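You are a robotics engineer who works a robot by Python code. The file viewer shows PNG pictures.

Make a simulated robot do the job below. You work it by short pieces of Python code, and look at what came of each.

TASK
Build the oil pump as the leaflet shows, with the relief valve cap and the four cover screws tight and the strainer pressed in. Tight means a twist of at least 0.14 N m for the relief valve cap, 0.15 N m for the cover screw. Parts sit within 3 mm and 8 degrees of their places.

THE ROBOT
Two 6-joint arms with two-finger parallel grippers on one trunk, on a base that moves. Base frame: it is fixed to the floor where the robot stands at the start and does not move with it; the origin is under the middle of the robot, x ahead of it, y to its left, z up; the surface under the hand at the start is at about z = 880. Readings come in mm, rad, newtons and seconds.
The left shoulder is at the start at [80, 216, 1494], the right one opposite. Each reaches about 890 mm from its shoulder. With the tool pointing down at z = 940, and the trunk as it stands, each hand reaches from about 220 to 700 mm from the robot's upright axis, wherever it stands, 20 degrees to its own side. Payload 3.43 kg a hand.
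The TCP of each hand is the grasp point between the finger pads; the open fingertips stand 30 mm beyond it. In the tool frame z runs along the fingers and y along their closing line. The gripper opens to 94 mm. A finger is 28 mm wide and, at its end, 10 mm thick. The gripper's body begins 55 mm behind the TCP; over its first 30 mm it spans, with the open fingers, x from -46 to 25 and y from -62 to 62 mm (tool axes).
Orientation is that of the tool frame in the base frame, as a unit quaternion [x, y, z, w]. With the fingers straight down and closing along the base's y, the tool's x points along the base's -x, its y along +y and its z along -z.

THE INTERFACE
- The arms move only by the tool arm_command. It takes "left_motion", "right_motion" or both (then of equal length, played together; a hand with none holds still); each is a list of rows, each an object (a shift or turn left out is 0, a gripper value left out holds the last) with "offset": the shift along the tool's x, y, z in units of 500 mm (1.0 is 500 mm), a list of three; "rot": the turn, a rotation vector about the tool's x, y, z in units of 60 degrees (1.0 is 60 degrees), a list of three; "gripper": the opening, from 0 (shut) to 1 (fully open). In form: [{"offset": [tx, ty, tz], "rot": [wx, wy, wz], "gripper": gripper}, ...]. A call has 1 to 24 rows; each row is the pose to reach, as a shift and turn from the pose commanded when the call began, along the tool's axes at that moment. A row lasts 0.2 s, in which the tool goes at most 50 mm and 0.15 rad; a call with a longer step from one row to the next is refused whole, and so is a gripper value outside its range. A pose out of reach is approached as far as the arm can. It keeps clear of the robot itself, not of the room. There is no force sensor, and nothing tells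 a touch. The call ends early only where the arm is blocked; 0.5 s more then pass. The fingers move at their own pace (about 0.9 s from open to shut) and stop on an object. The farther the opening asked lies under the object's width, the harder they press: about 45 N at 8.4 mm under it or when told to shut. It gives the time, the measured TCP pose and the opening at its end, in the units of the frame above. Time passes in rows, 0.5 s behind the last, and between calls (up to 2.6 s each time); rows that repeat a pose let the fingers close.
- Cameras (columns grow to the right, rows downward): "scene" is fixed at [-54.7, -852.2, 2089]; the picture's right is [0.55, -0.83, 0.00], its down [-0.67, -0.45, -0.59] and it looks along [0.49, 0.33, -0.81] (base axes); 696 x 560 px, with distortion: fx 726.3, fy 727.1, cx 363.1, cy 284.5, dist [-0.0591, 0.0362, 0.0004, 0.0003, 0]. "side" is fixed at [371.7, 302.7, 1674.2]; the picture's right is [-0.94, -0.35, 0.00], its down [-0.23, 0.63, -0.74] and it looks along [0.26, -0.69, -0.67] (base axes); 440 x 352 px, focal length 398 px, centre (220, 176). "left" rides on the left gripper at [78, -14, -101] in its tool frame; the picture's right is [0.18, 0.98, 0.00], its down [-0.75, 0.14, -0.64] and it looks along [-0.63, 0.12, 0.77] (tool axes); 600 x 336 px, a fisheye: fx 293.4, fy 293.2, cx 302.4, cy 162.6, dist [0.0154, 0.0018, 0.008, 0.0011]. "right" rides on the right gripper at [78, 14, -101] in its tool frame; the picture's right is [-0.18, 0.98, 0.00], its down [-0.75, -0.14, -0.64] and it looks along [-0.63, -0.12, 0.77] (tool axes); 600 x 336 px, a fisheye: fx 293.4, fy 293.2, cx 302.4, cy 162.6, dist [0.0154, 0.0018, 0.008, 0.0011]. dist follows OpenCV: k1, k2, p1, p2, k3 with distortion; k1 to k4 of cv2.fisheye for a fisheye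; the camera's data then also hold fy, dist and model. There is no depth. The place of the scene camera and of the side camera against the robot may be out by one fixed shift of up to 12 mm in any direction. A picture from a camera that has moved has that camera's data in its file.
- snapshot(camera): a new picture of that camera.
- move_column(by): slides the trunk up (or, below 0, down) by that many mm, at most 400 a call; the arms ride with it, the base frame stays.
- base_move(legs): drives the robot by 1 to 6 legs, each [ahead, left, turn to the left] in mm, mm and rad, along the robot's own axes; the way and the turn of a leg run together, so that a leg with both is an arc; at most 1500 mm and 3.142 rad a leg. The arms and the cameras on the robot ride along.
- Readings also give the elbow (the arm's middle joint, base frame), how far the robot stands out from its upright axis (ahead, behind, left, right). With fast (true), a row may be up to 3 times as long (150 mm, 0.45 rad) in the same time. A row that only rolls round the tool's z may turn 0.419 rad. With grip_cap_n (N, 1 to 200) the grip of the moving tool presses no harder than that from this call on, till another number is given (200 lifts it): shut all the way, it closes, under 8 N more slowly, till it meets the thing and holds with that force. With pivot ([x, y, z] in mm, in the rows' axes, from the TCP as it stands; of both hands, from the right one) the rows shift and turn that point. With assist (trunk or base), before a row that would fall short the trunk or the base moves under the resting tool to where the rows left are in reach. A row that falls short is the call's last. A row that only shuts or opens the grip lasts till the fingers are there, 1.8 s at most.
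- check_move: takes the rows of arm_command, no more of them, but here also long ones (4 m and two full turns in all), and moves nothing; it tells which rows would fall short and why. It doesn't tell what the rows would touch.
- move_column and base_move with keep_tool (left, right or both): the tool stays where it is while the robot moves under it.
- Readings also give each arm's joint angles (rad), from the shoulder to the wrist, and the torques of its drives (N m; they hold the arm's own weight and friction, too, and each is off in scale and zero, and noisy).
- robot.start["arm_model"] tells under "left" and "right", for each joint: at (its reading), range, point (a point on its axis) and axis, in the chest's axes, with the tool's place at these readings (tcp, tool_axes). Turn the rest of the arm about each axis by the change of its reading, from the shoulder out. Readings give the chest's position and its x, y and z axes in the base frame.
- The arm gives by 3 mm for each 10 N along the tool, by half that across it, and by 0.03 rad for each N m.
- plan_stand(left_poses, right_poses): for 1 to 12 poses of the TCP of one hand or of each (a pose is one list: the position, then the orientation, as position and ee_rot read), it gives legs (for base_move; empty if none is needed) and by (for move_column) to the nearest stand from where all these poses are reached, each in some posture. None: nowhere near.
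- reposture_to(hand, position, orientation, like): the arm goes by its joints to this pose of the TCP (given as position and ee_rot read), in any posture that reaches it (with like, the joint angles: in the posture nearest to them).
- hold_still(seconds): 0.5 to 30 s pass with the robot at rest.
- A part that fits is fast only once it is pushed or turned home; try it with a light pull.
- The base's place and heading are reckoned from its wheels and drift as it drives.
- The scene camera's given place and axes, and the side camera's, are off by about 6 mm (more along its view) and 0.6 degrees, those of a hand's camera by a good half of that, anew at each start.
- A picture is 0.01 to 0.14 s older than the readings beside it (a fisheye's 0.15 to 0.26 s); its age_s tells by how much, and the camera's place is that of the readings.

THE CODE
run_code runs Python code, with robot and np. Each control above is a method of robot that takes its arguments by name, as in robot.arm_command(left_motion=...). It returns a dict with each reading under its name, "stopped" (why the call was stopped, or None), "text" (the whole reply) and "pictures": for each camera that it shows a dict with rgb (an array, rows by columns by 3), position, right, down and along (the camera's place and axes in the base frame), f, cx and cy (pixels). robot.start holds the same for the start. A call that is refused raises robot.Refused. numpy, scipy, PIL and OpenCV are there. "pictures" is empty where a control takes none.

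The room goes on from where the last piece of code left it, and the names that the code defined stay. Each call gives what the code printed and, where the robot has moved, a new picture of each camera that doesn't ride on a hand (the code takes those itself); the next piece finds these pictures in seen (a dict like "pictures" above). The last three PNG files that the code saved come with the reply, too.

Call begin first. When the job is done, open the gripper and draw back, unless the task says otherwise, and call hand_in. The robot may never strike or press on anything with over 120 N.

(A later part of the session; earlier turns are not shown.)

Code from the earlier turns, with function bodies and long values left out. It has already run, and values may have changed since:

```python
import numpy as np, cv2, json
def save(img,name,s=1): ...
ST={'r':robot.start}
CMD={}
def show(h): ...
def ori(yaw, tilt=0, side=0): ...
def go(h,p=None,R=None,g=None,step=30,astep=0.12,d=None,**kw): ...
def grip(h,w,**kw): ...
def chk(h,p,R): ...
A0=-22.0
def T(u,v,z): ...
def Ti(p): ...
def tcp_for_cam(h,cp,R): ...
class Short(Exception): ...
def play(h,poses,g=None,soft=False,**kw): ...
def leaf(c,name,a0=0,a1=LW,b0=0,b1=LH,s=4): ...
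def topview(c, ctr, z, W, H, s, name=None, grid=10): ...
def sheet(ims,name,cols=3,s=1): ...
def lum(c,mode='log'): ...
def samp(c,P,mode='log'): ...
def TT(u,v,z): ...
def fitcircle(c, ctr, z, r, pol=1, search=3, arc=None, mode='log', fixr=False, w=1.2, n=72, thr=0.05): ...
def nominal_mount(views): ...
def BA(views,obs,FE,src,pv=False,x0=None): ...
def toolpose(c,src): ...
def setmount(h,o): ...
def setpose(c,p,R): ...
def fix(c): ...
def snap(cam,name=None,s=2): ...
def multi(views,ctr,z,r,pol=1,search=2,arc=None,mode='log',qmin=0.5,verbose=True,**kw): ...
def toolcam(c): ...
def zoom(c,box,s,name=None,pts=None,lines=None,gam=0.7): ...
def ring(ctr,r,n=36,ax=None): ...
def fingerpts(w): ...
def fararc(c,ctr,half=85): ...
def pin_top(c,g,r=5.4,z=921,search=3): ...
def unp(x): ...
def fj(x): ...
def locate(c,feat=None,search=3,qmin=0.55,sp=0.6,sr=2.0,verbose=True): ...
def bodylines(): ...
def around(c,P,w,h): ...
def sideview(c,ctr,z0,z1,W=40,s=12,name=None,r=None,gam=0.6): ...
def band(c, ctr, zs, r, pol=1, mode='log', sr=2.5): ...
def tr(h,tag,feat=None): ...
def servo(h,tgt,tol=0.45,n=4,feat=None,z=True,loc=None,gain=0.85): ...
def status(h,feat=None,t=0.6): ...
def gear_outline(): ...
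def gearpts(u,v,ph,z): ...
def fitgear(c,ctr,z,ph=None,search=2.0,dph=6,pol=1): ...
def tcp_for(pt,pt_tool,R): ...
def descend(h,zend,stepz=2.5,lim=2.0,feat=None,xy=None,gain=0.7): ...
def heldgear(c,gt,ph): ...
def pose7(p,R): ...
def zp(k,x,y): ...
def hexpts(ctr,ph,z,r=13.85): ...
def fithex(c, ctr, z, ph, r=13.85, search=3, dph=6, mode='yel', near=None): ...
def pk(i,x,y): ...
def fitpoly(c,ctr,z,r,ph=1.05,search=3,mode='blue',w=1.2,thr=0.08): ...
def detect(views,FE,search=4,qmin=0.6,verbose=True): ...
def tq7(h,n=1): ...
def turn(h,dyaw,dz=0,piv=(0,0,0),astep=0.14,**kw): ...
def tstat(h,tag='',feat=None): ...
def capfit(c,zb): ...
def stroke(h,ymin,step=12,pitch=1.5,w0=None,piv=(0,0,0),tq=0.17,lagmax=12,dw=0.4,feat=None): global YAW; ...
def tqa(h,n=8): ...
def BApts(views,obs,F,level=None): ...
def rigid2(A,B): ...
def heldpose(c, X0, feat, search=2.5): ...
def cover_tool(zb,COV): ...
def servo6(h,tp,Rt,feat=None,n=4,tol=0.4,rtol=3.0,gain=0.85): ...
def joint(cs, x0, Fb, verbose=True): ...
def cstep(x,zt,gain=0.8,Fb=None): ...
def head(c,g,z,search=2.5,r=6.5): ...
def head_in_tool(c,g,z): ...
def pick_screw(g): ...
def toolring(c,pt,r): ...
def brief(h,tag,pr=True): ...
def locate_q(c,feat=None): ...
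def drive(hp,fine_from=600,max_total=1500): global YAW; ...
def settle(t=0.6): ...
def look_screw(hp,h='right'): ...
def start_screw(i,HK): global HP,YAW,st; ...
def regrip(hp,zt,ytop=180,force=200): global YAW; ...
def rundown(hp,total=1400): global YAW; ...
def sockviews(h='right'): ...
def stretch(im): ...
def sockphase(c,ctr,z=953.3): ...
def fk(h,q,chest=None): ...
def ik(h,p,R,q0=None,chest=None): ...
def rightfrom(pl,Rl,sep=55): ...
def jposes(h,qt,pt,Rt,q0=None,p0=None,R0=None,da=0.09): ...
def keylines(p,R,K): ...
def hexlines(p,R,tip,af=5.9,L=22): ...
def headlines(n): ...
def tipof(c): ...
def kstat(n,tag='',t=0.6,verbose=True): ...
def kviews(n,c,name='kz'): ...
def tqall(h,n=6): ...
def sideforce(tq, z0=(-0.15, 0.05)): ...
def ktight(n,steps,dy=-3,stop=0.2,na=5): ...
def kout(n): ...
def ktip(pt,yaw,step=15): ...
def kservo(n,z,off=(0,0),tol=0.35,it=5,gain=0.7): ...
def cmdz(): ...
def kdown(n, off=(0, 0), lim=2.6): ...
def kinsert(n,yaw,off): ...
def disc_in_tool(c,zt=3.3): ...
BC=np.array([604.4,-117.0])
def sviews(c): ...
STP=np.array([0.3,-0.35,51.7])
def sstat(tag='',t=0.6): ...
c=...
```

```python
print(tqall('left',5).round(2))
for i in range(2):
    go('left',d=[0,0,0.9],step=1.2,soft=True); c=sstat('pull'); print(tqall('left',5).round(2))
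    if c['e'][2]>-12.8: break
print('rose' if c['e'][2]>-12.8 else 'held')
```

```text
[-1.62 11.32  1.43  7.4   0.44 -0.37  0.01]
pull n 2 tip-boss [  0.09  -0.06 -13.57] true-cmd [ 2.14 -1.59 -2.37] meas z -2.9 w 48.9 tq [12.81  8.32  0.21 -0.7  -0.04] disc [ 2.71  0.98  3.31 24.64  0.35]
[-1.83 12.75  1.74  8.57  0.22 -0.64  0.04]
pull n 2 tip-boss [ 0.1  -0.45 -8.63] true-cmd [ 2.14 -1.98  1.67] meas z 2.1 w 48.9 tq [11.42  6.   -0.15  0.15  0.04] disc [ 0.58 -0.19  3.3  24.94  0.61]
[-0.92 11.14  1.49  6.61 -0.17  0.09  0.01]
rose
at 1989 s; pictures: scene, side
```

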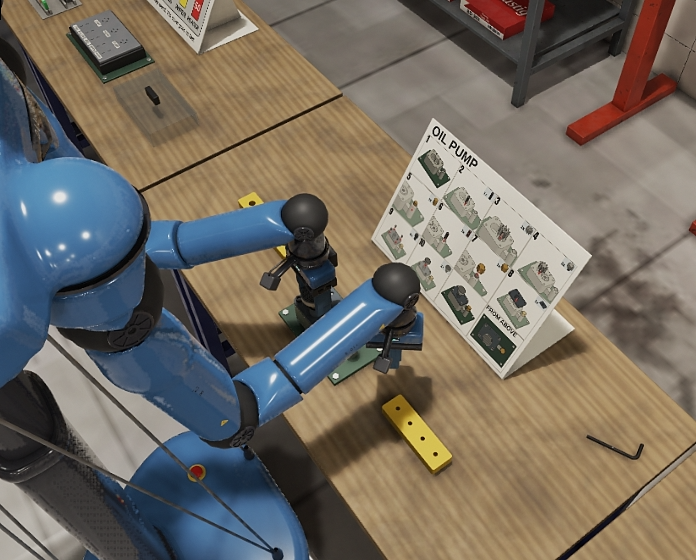

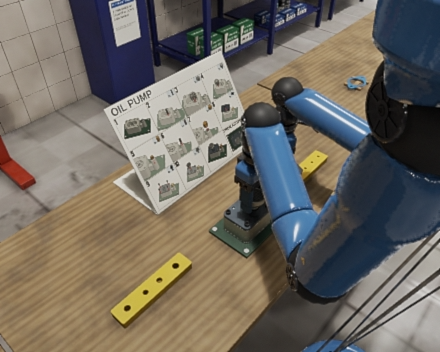

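```python
for i in range(16):
    go('left',d=[0,0,-1.0 if i<7 else -2.0],step=1.0,soft=True); c=sstat('press')
    if ST['r']['left_position'][2]-CMD['left'][0][2]>10.5: break
print(tqall('left',4).round(2))
go('left',d=[0,0,c['give']-1.8],step=1.5,soft=True); c=sstat('unload')
```

```text
press n 3 tip-boss [-0.36 -0.21 -9.83] true-cmd [ 1.68 -1.74  1.47] meas z 0.3 w 48.9 tq [10.18  5.92  0.27 -0.23  0.01] disc [ 0.56 -0.18  3.3  24.98  0.61]
press n 3 tip-boss [ -0.19  -0.16 -11.55] true-cmd [ 1.85 -1.69  0.75] meas z -0.1 w 48.9 tq [11.55  7.09 -0.14  0.1  -0.01] disc [ 2.59  0.93  3.3  24.57  0.39]
press n 2 tip-boss [ -0.06  -0.28 -11.9 ] true-cmd [ 1.99 -1.82  1.4 ] meas z 2.3 w 48.9 tq [10.15  6.59 -0.25  0.    0.02] disc [ 0.53 -0.19  3.3  24.96  0.58]
press n 2 tip-boss [ -0.03  -0.18 -13.53] true-cmd [ 2.01 -1.71  0.77] meas z 0.7 w 48.9 tq [10.76  6.52 -0.16 -0.4   0.05] disc [ 0.57 -0.14  3.3  24.94  0.64]
press n 2 tip-boss [ -0.05  -0.19 -13.51] true-cmd [ 1.99 -1.72  1.79] meas z 1.7 w 48.9 tq [ 9.02  6.44 -0.03 -0.29  0.07] disc [ 0.57 -0.14  3.3  24.97  0.6 ]
press n 2 tip-boss [  0.02  -0.2  -13.53] true-cmd [ 2.06 -1.73  2.77] meas z 2.7 w 48.9 tq [ 7.8   5.14 -0.38 -1.08  0.  ] disc [ 2.66  1.02  3.3  24.64  0.35]
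press n 2 tip-boss [  0.12  -0.15 -13.62] true-cmd [ 2.17 -1.68  3.68] meas z 3.7 w 48.9 tq [ 6.99  3.82  0.31 -0.23  0.04] disc [ 2.67  0.97  3.3  24.64  0.36]
press n 2 tip-boss [  0.17  -0.12 -13.68] true-cmd [ 2.21 -1.65  5.62] meas z 5.6 w 48.9 tq [5.85 2.41 0.44 0.05 0.03] disc [ 2.42  1.12  3.3  24.51  0.36]
press n 2 tip-boss [  0.18  -0.12 -13.68] true-cmd [ 2.23 -1.65  7.62] meas z 7.6 w 48.9 tq [5.42 2.34 0.64 0.56 0.04] disc [ 2.46  1.09  3.3  24.51  0.33]
press n 2 tip-boss [  0.23  -0.14 -13.71] true-cmd [ 2.28 -1.67  9.59] meas z 9.6 w 48.9 tq [3.91 0.4  0.64 0.89 0.06] disc [ 2.5   1.13  3.3  24.57  0.36]
press n 2 tip-boss [  0.21  -0.16 -13.66] true-cmd [ 2.26 -1.69 11.64] meas z 11.6 w 48.9 tq [ 2.37 -1.2   0.35  0.49  0.07] disc [ 2.44  1.1   3.3  24.53  0.36]
[-1.62  1.92  1.76 -0.45  0.29  0.5   0.05]
unload n 2 tip-boss [  0.28  -0.14 -13.7 ] true-cmd [ 2.32 -1.67  1.76] meas z 1.8 w 48.9 tq [ 9.98  5.23  0.02 -0.03 -0.04] disc [ 2.41  1.04  3.3  24.44  0.32]
at 2006 s; pictures: scene, side
```

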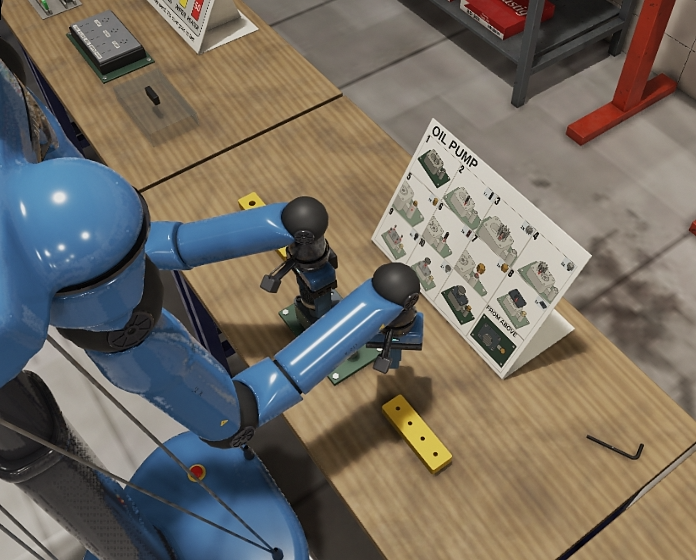

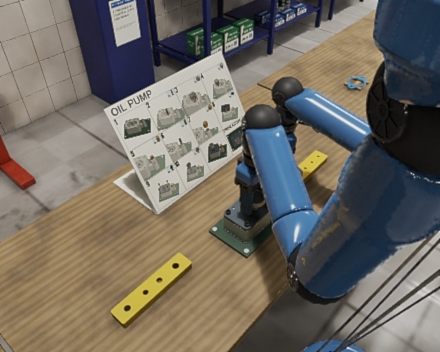

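```python
for i in range(4):
    go('left',d=[0,0,0.8],step=0.8,soft=True); c=sstat('pull')
    if c['e'][2]>-12.8 or c['give']<-1.1: break
print(tqall('left',5).round(2)); held=c['e'][2]<-12.8; print('held',held)
go('left',d=[0,0,-(9.5-c['give'])],step=1.2,soft=True); c=sstat('press')
go('left',d=[0,0,c['give']-1.6],step=1.5,soft=True); c=sstat('unload')
if held and c['e'][2]<-13.2:
    print(grip('left',72)); go('left',d=[0,0,20],step=5); settle()
    go('left',T(604,-117,1040),ori(A0-1.5,8),step=8); settle(); cl=locate(snap('left','l'))
```

```text
pull n 2 tip-boss [  0.24  -0.15 -13.7 ] true-cmd [ 2.29 -1.69  0.96] meas z 1.0 w 48.9 tq [11.3   6.5   0.36  0.17  0.01] disc [ 2.61  0.95  3.3  24.58  0.32]
pull n 2 tip-boss [  0.21  -0.09 -13.7 ] true-cmd [ 2.26 -1.62  0.16] meas z 0.2 w 48.9 tq [11.28  7.07 -0.16 -0.42 -0.02] disc [ 2.67  1.01  3.3  24.68  0.33]
pull n 2 tip-boss [  0.19  -0.08 -13.71] true-cmd [ 2.23 -1.61 -0.65] meas z -0.6 w 48.9 tq [10.83  6.87 -0.16 -0.35 -0.09] disc [ 2.67  1.03  3.3  24.65  0.33]
pull n 2 tip-boss [  0.15  -0.07 -13.69] true-cmd [ 2.19 -1.6  -1.43] meas z -1.4 w 48.9 tq [11.6   7.34 -0.25 -0.48  0.02] disc [ 2.84  1.43  3.3  25.02  0.33]
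[-0.67 11.52  1.72  7.61 -0.34 -0.4  -0.01]
held True
press n 2 tip-boss [  0.16  -0.14 -13.69] true-cmd [ 2.21 -1.67  9.5 ] meas z 9.5 w 48.9 tq [5.63 1.67 0.54 0.93 0.  ] disc [ 2.42  1.13  3.3  24.5   0.36]
unload n 3 tip-boss [  0.1    0.05 -13.74] true-cmd [ 2.15 -1.48  1.55] meas z 1.6 w 48.9 tq [10.27  6.23  0.42  0.24  0.  ] disc [ 2.52  1.1   3.3  24.55  0.36]
71.6
locate: too few ['bNL']
at 2021 s; pictures: scene, side, l.png
```

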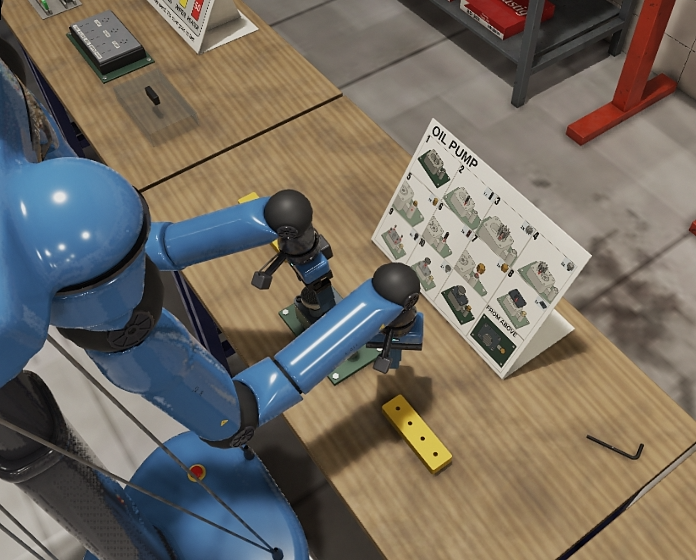

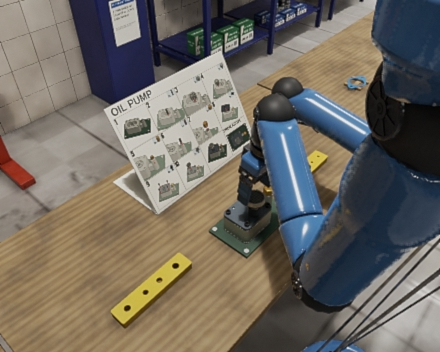

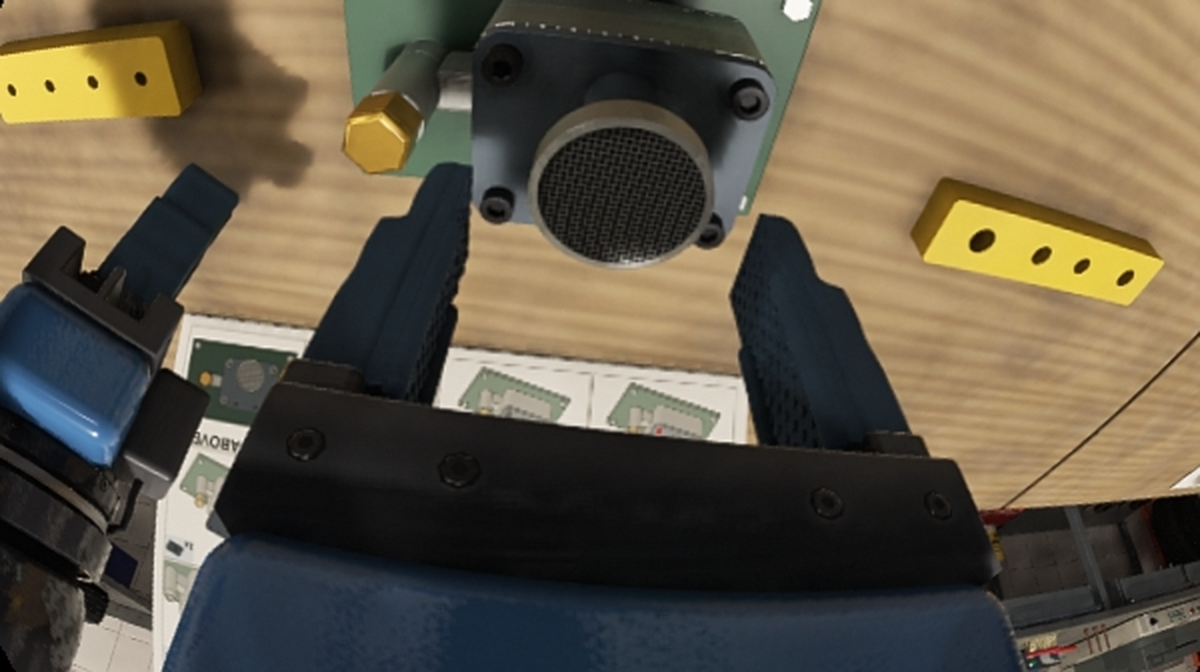

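```python
go('left',T(604,-110,1065),ori(A0-1.5,20),step=8)
go('left',T(640,120,1060),ori(A0-10,22),g=94,step=25)
settle(); cr1=locate(snap('right'))
go('right',T(650,-330,985),ori(A0+70,15),g=94,step=15)
print(chk('right',T(615,-300,965),ori(A0+85,42)))
go('right',T(615,-300,965),ori(A0+85,42),step=12); settle(); cr2=snap('right','r'); locate(cr2)
sheet([sideview(cr1,BC,935,1015,100,9,r=13),sideview(cr2,BC,935,1015,100,9,r=13)],'kz',2)
```

```text
locate right ['bNR', 'bFR'] corr [-0.09  1.01  0.01  0.53  0.29 -0.29] res 0.02 tcp [ 660.49 -290.05  974.82]
every row is in reach
locate: too few ['bNR']
at 2029 s; pictures: scene, side, r.png, kz.png
```

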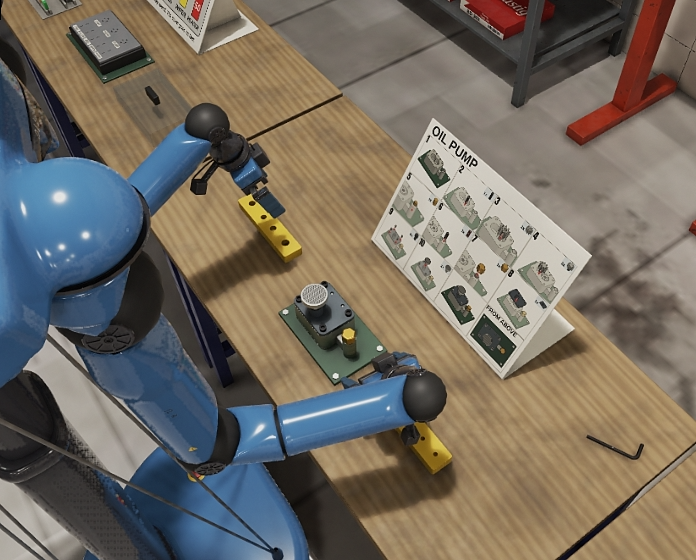

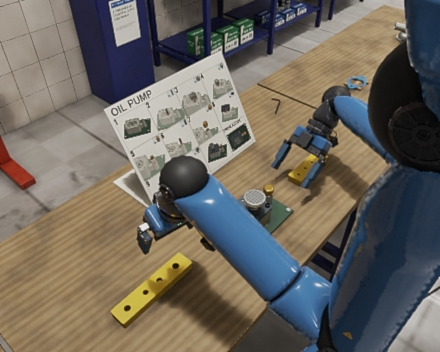

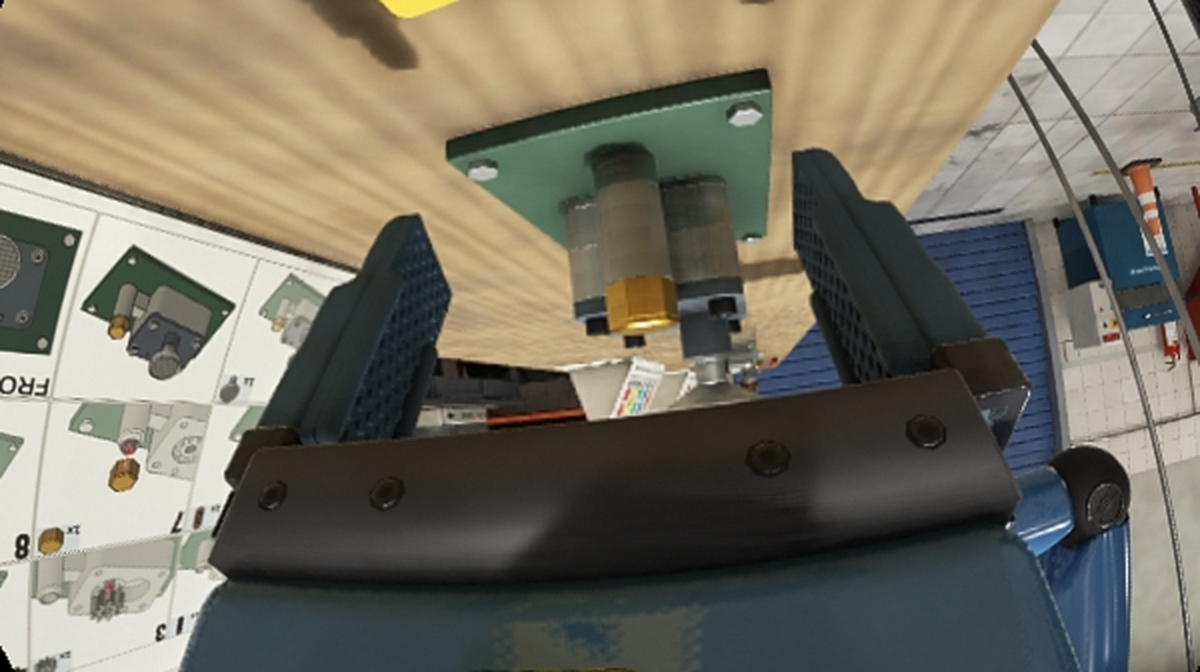

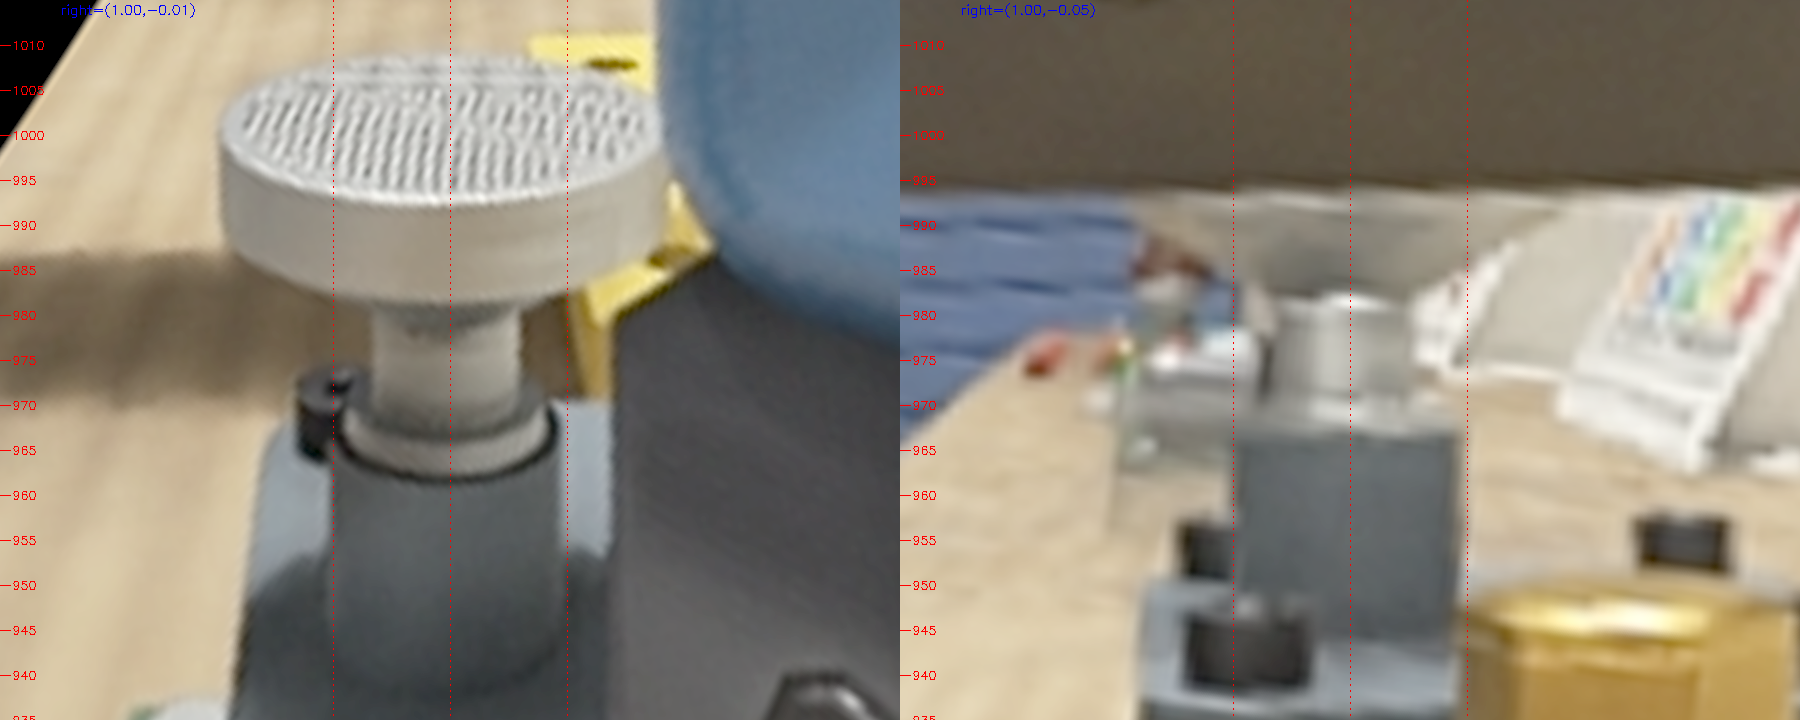

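```python
go('right',T(620,-370,1040),ori(A0+60,25),step=15)
go('right',T(640,-520,1070),ori(A0+0,25),g=94,step=25)
go('left',T(640,260,1070),ori(A0+0,25),g=94,step=25)
settle(1.0)
a=robot.start['pictures']['scene']['rgb']; b=snap('scene')['rgb']
a2=robot.start['pictures']['side']['rgb']; b2=snap('side')['rgb']
save(np.hstack([a2,b2]),'cmp2.png',2)
save(np.hstack([a,b]),'cmp.png',1.4)
save(b[255:395,260:410],'pump.png',6)
show('left'); show('right')
```

```text
left t 2036.0 p [ 688.2    1.1 1073.7] z-axis [ 0.39 -0.16 -0.91] yaw -22.0 w 93.8 q [0.471, -0.051, 0.0, 2.115, 0.194, -1.667, -0.417] err [-2.6  -0.22  3.7 ]
right t 2036.0 p [ 396.6 -721.6 1072. ] z-axis [ 0.4  -0.16 -0.9 ] yaw -22.0 w 93.5 q [0.637, 0.021, 0.0, 2.028, 0.258, -1.677, -0.555] err [-2.    0.28  2.  ]
at 2036 s; pictures: scene, side, cmp2.png, cmp.png, pump.png
```

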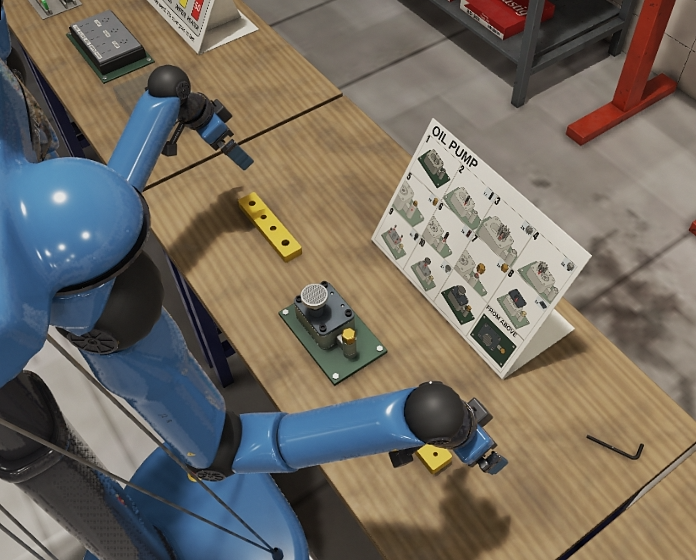

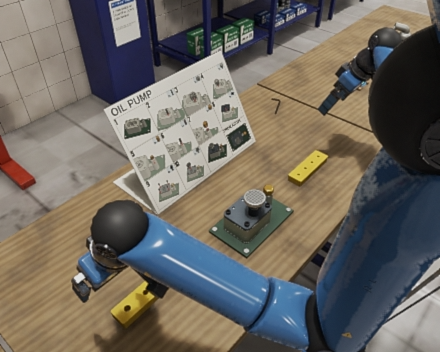

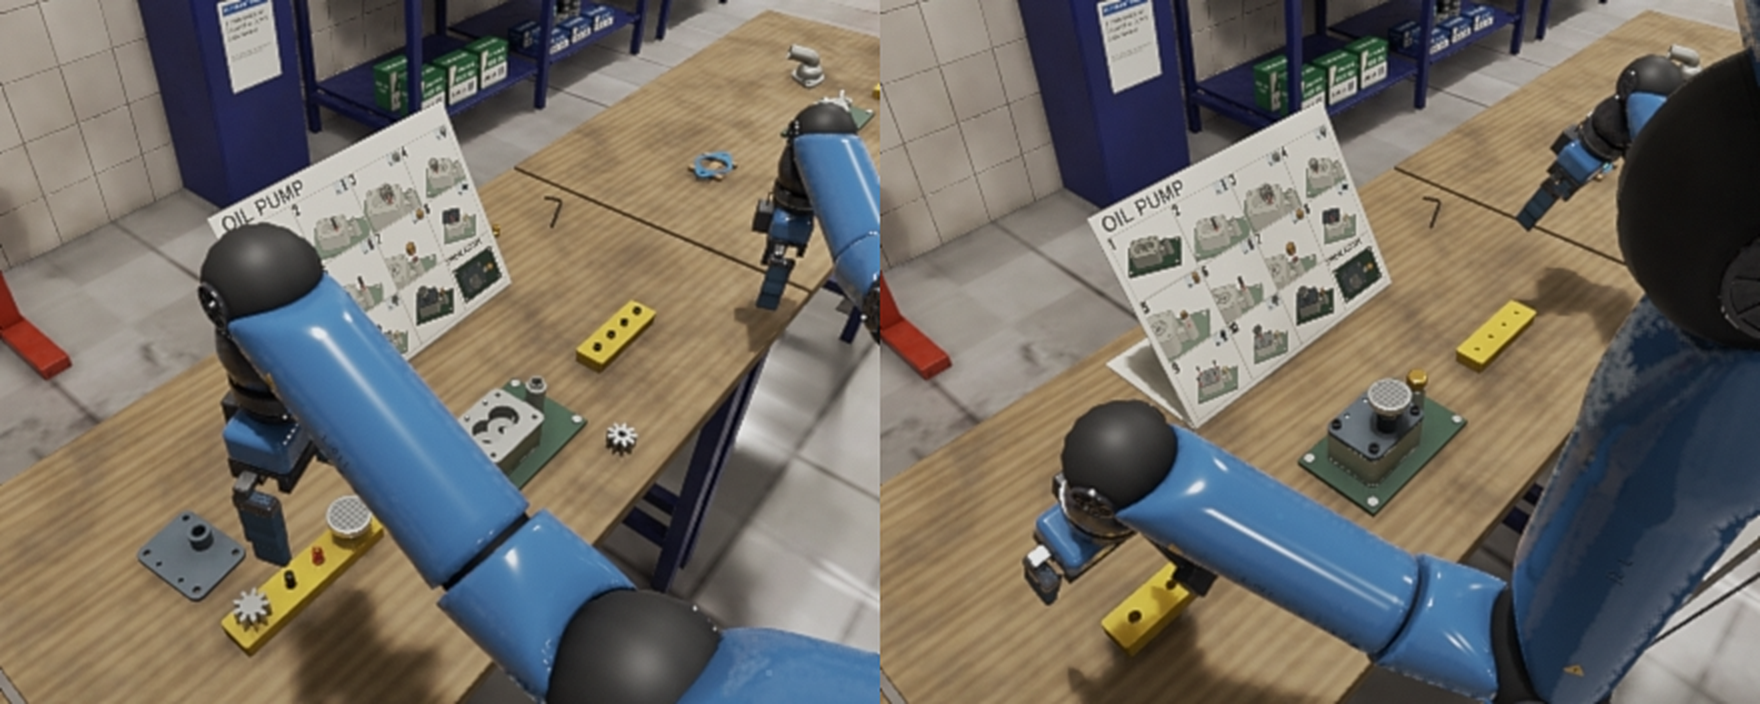

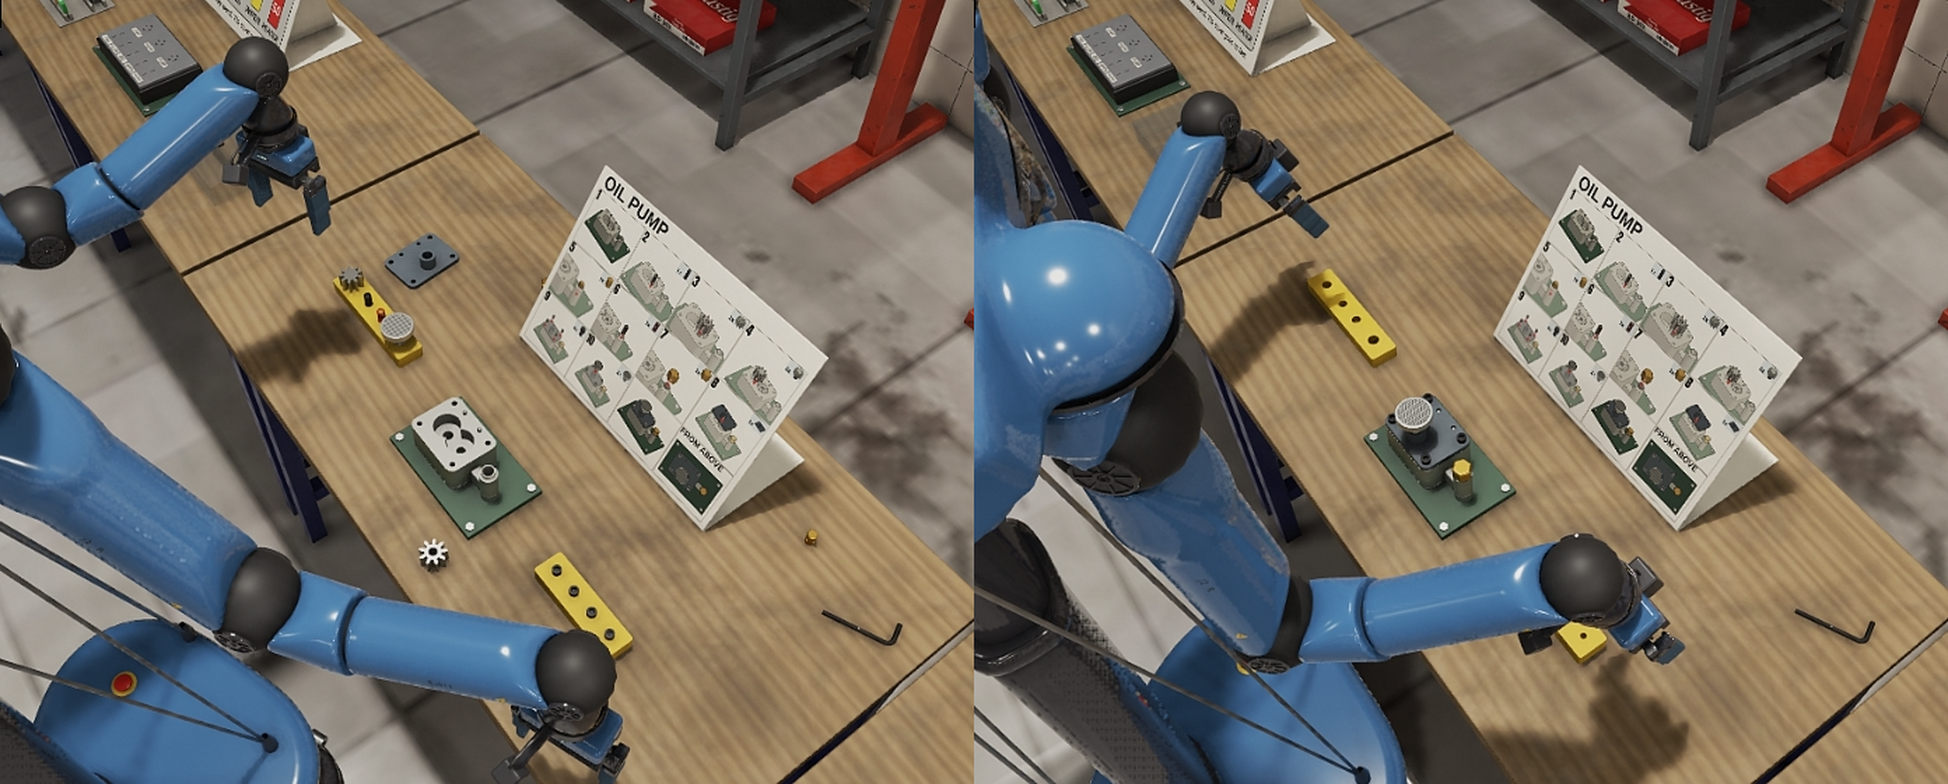

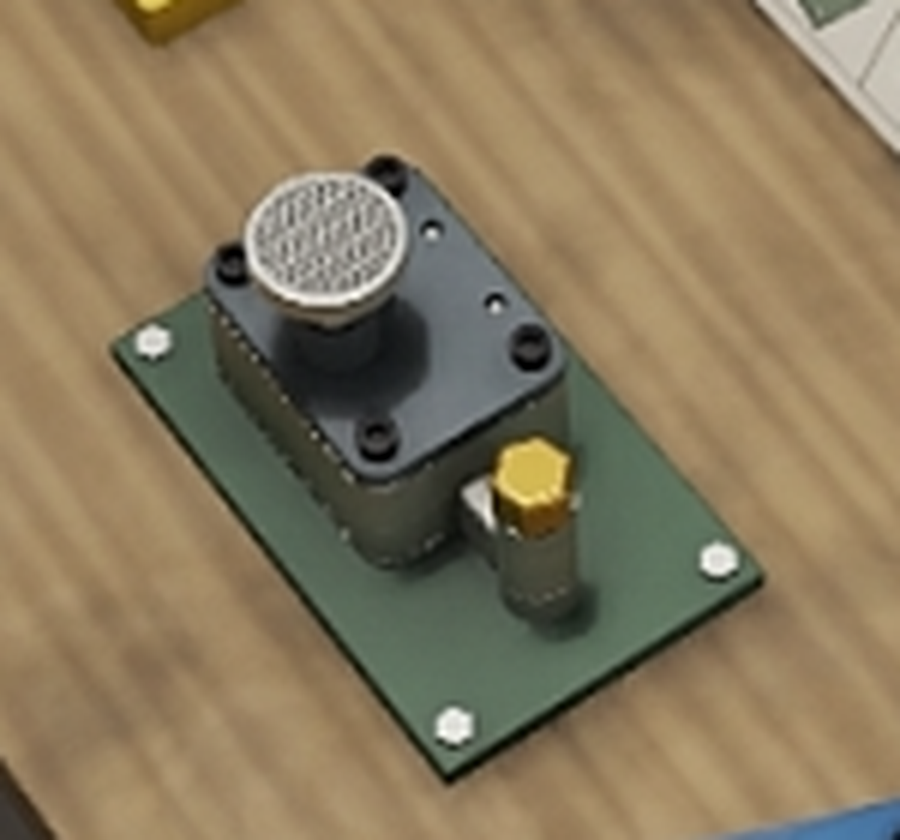

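Request:
hand_in()

```text
Handed in.
```

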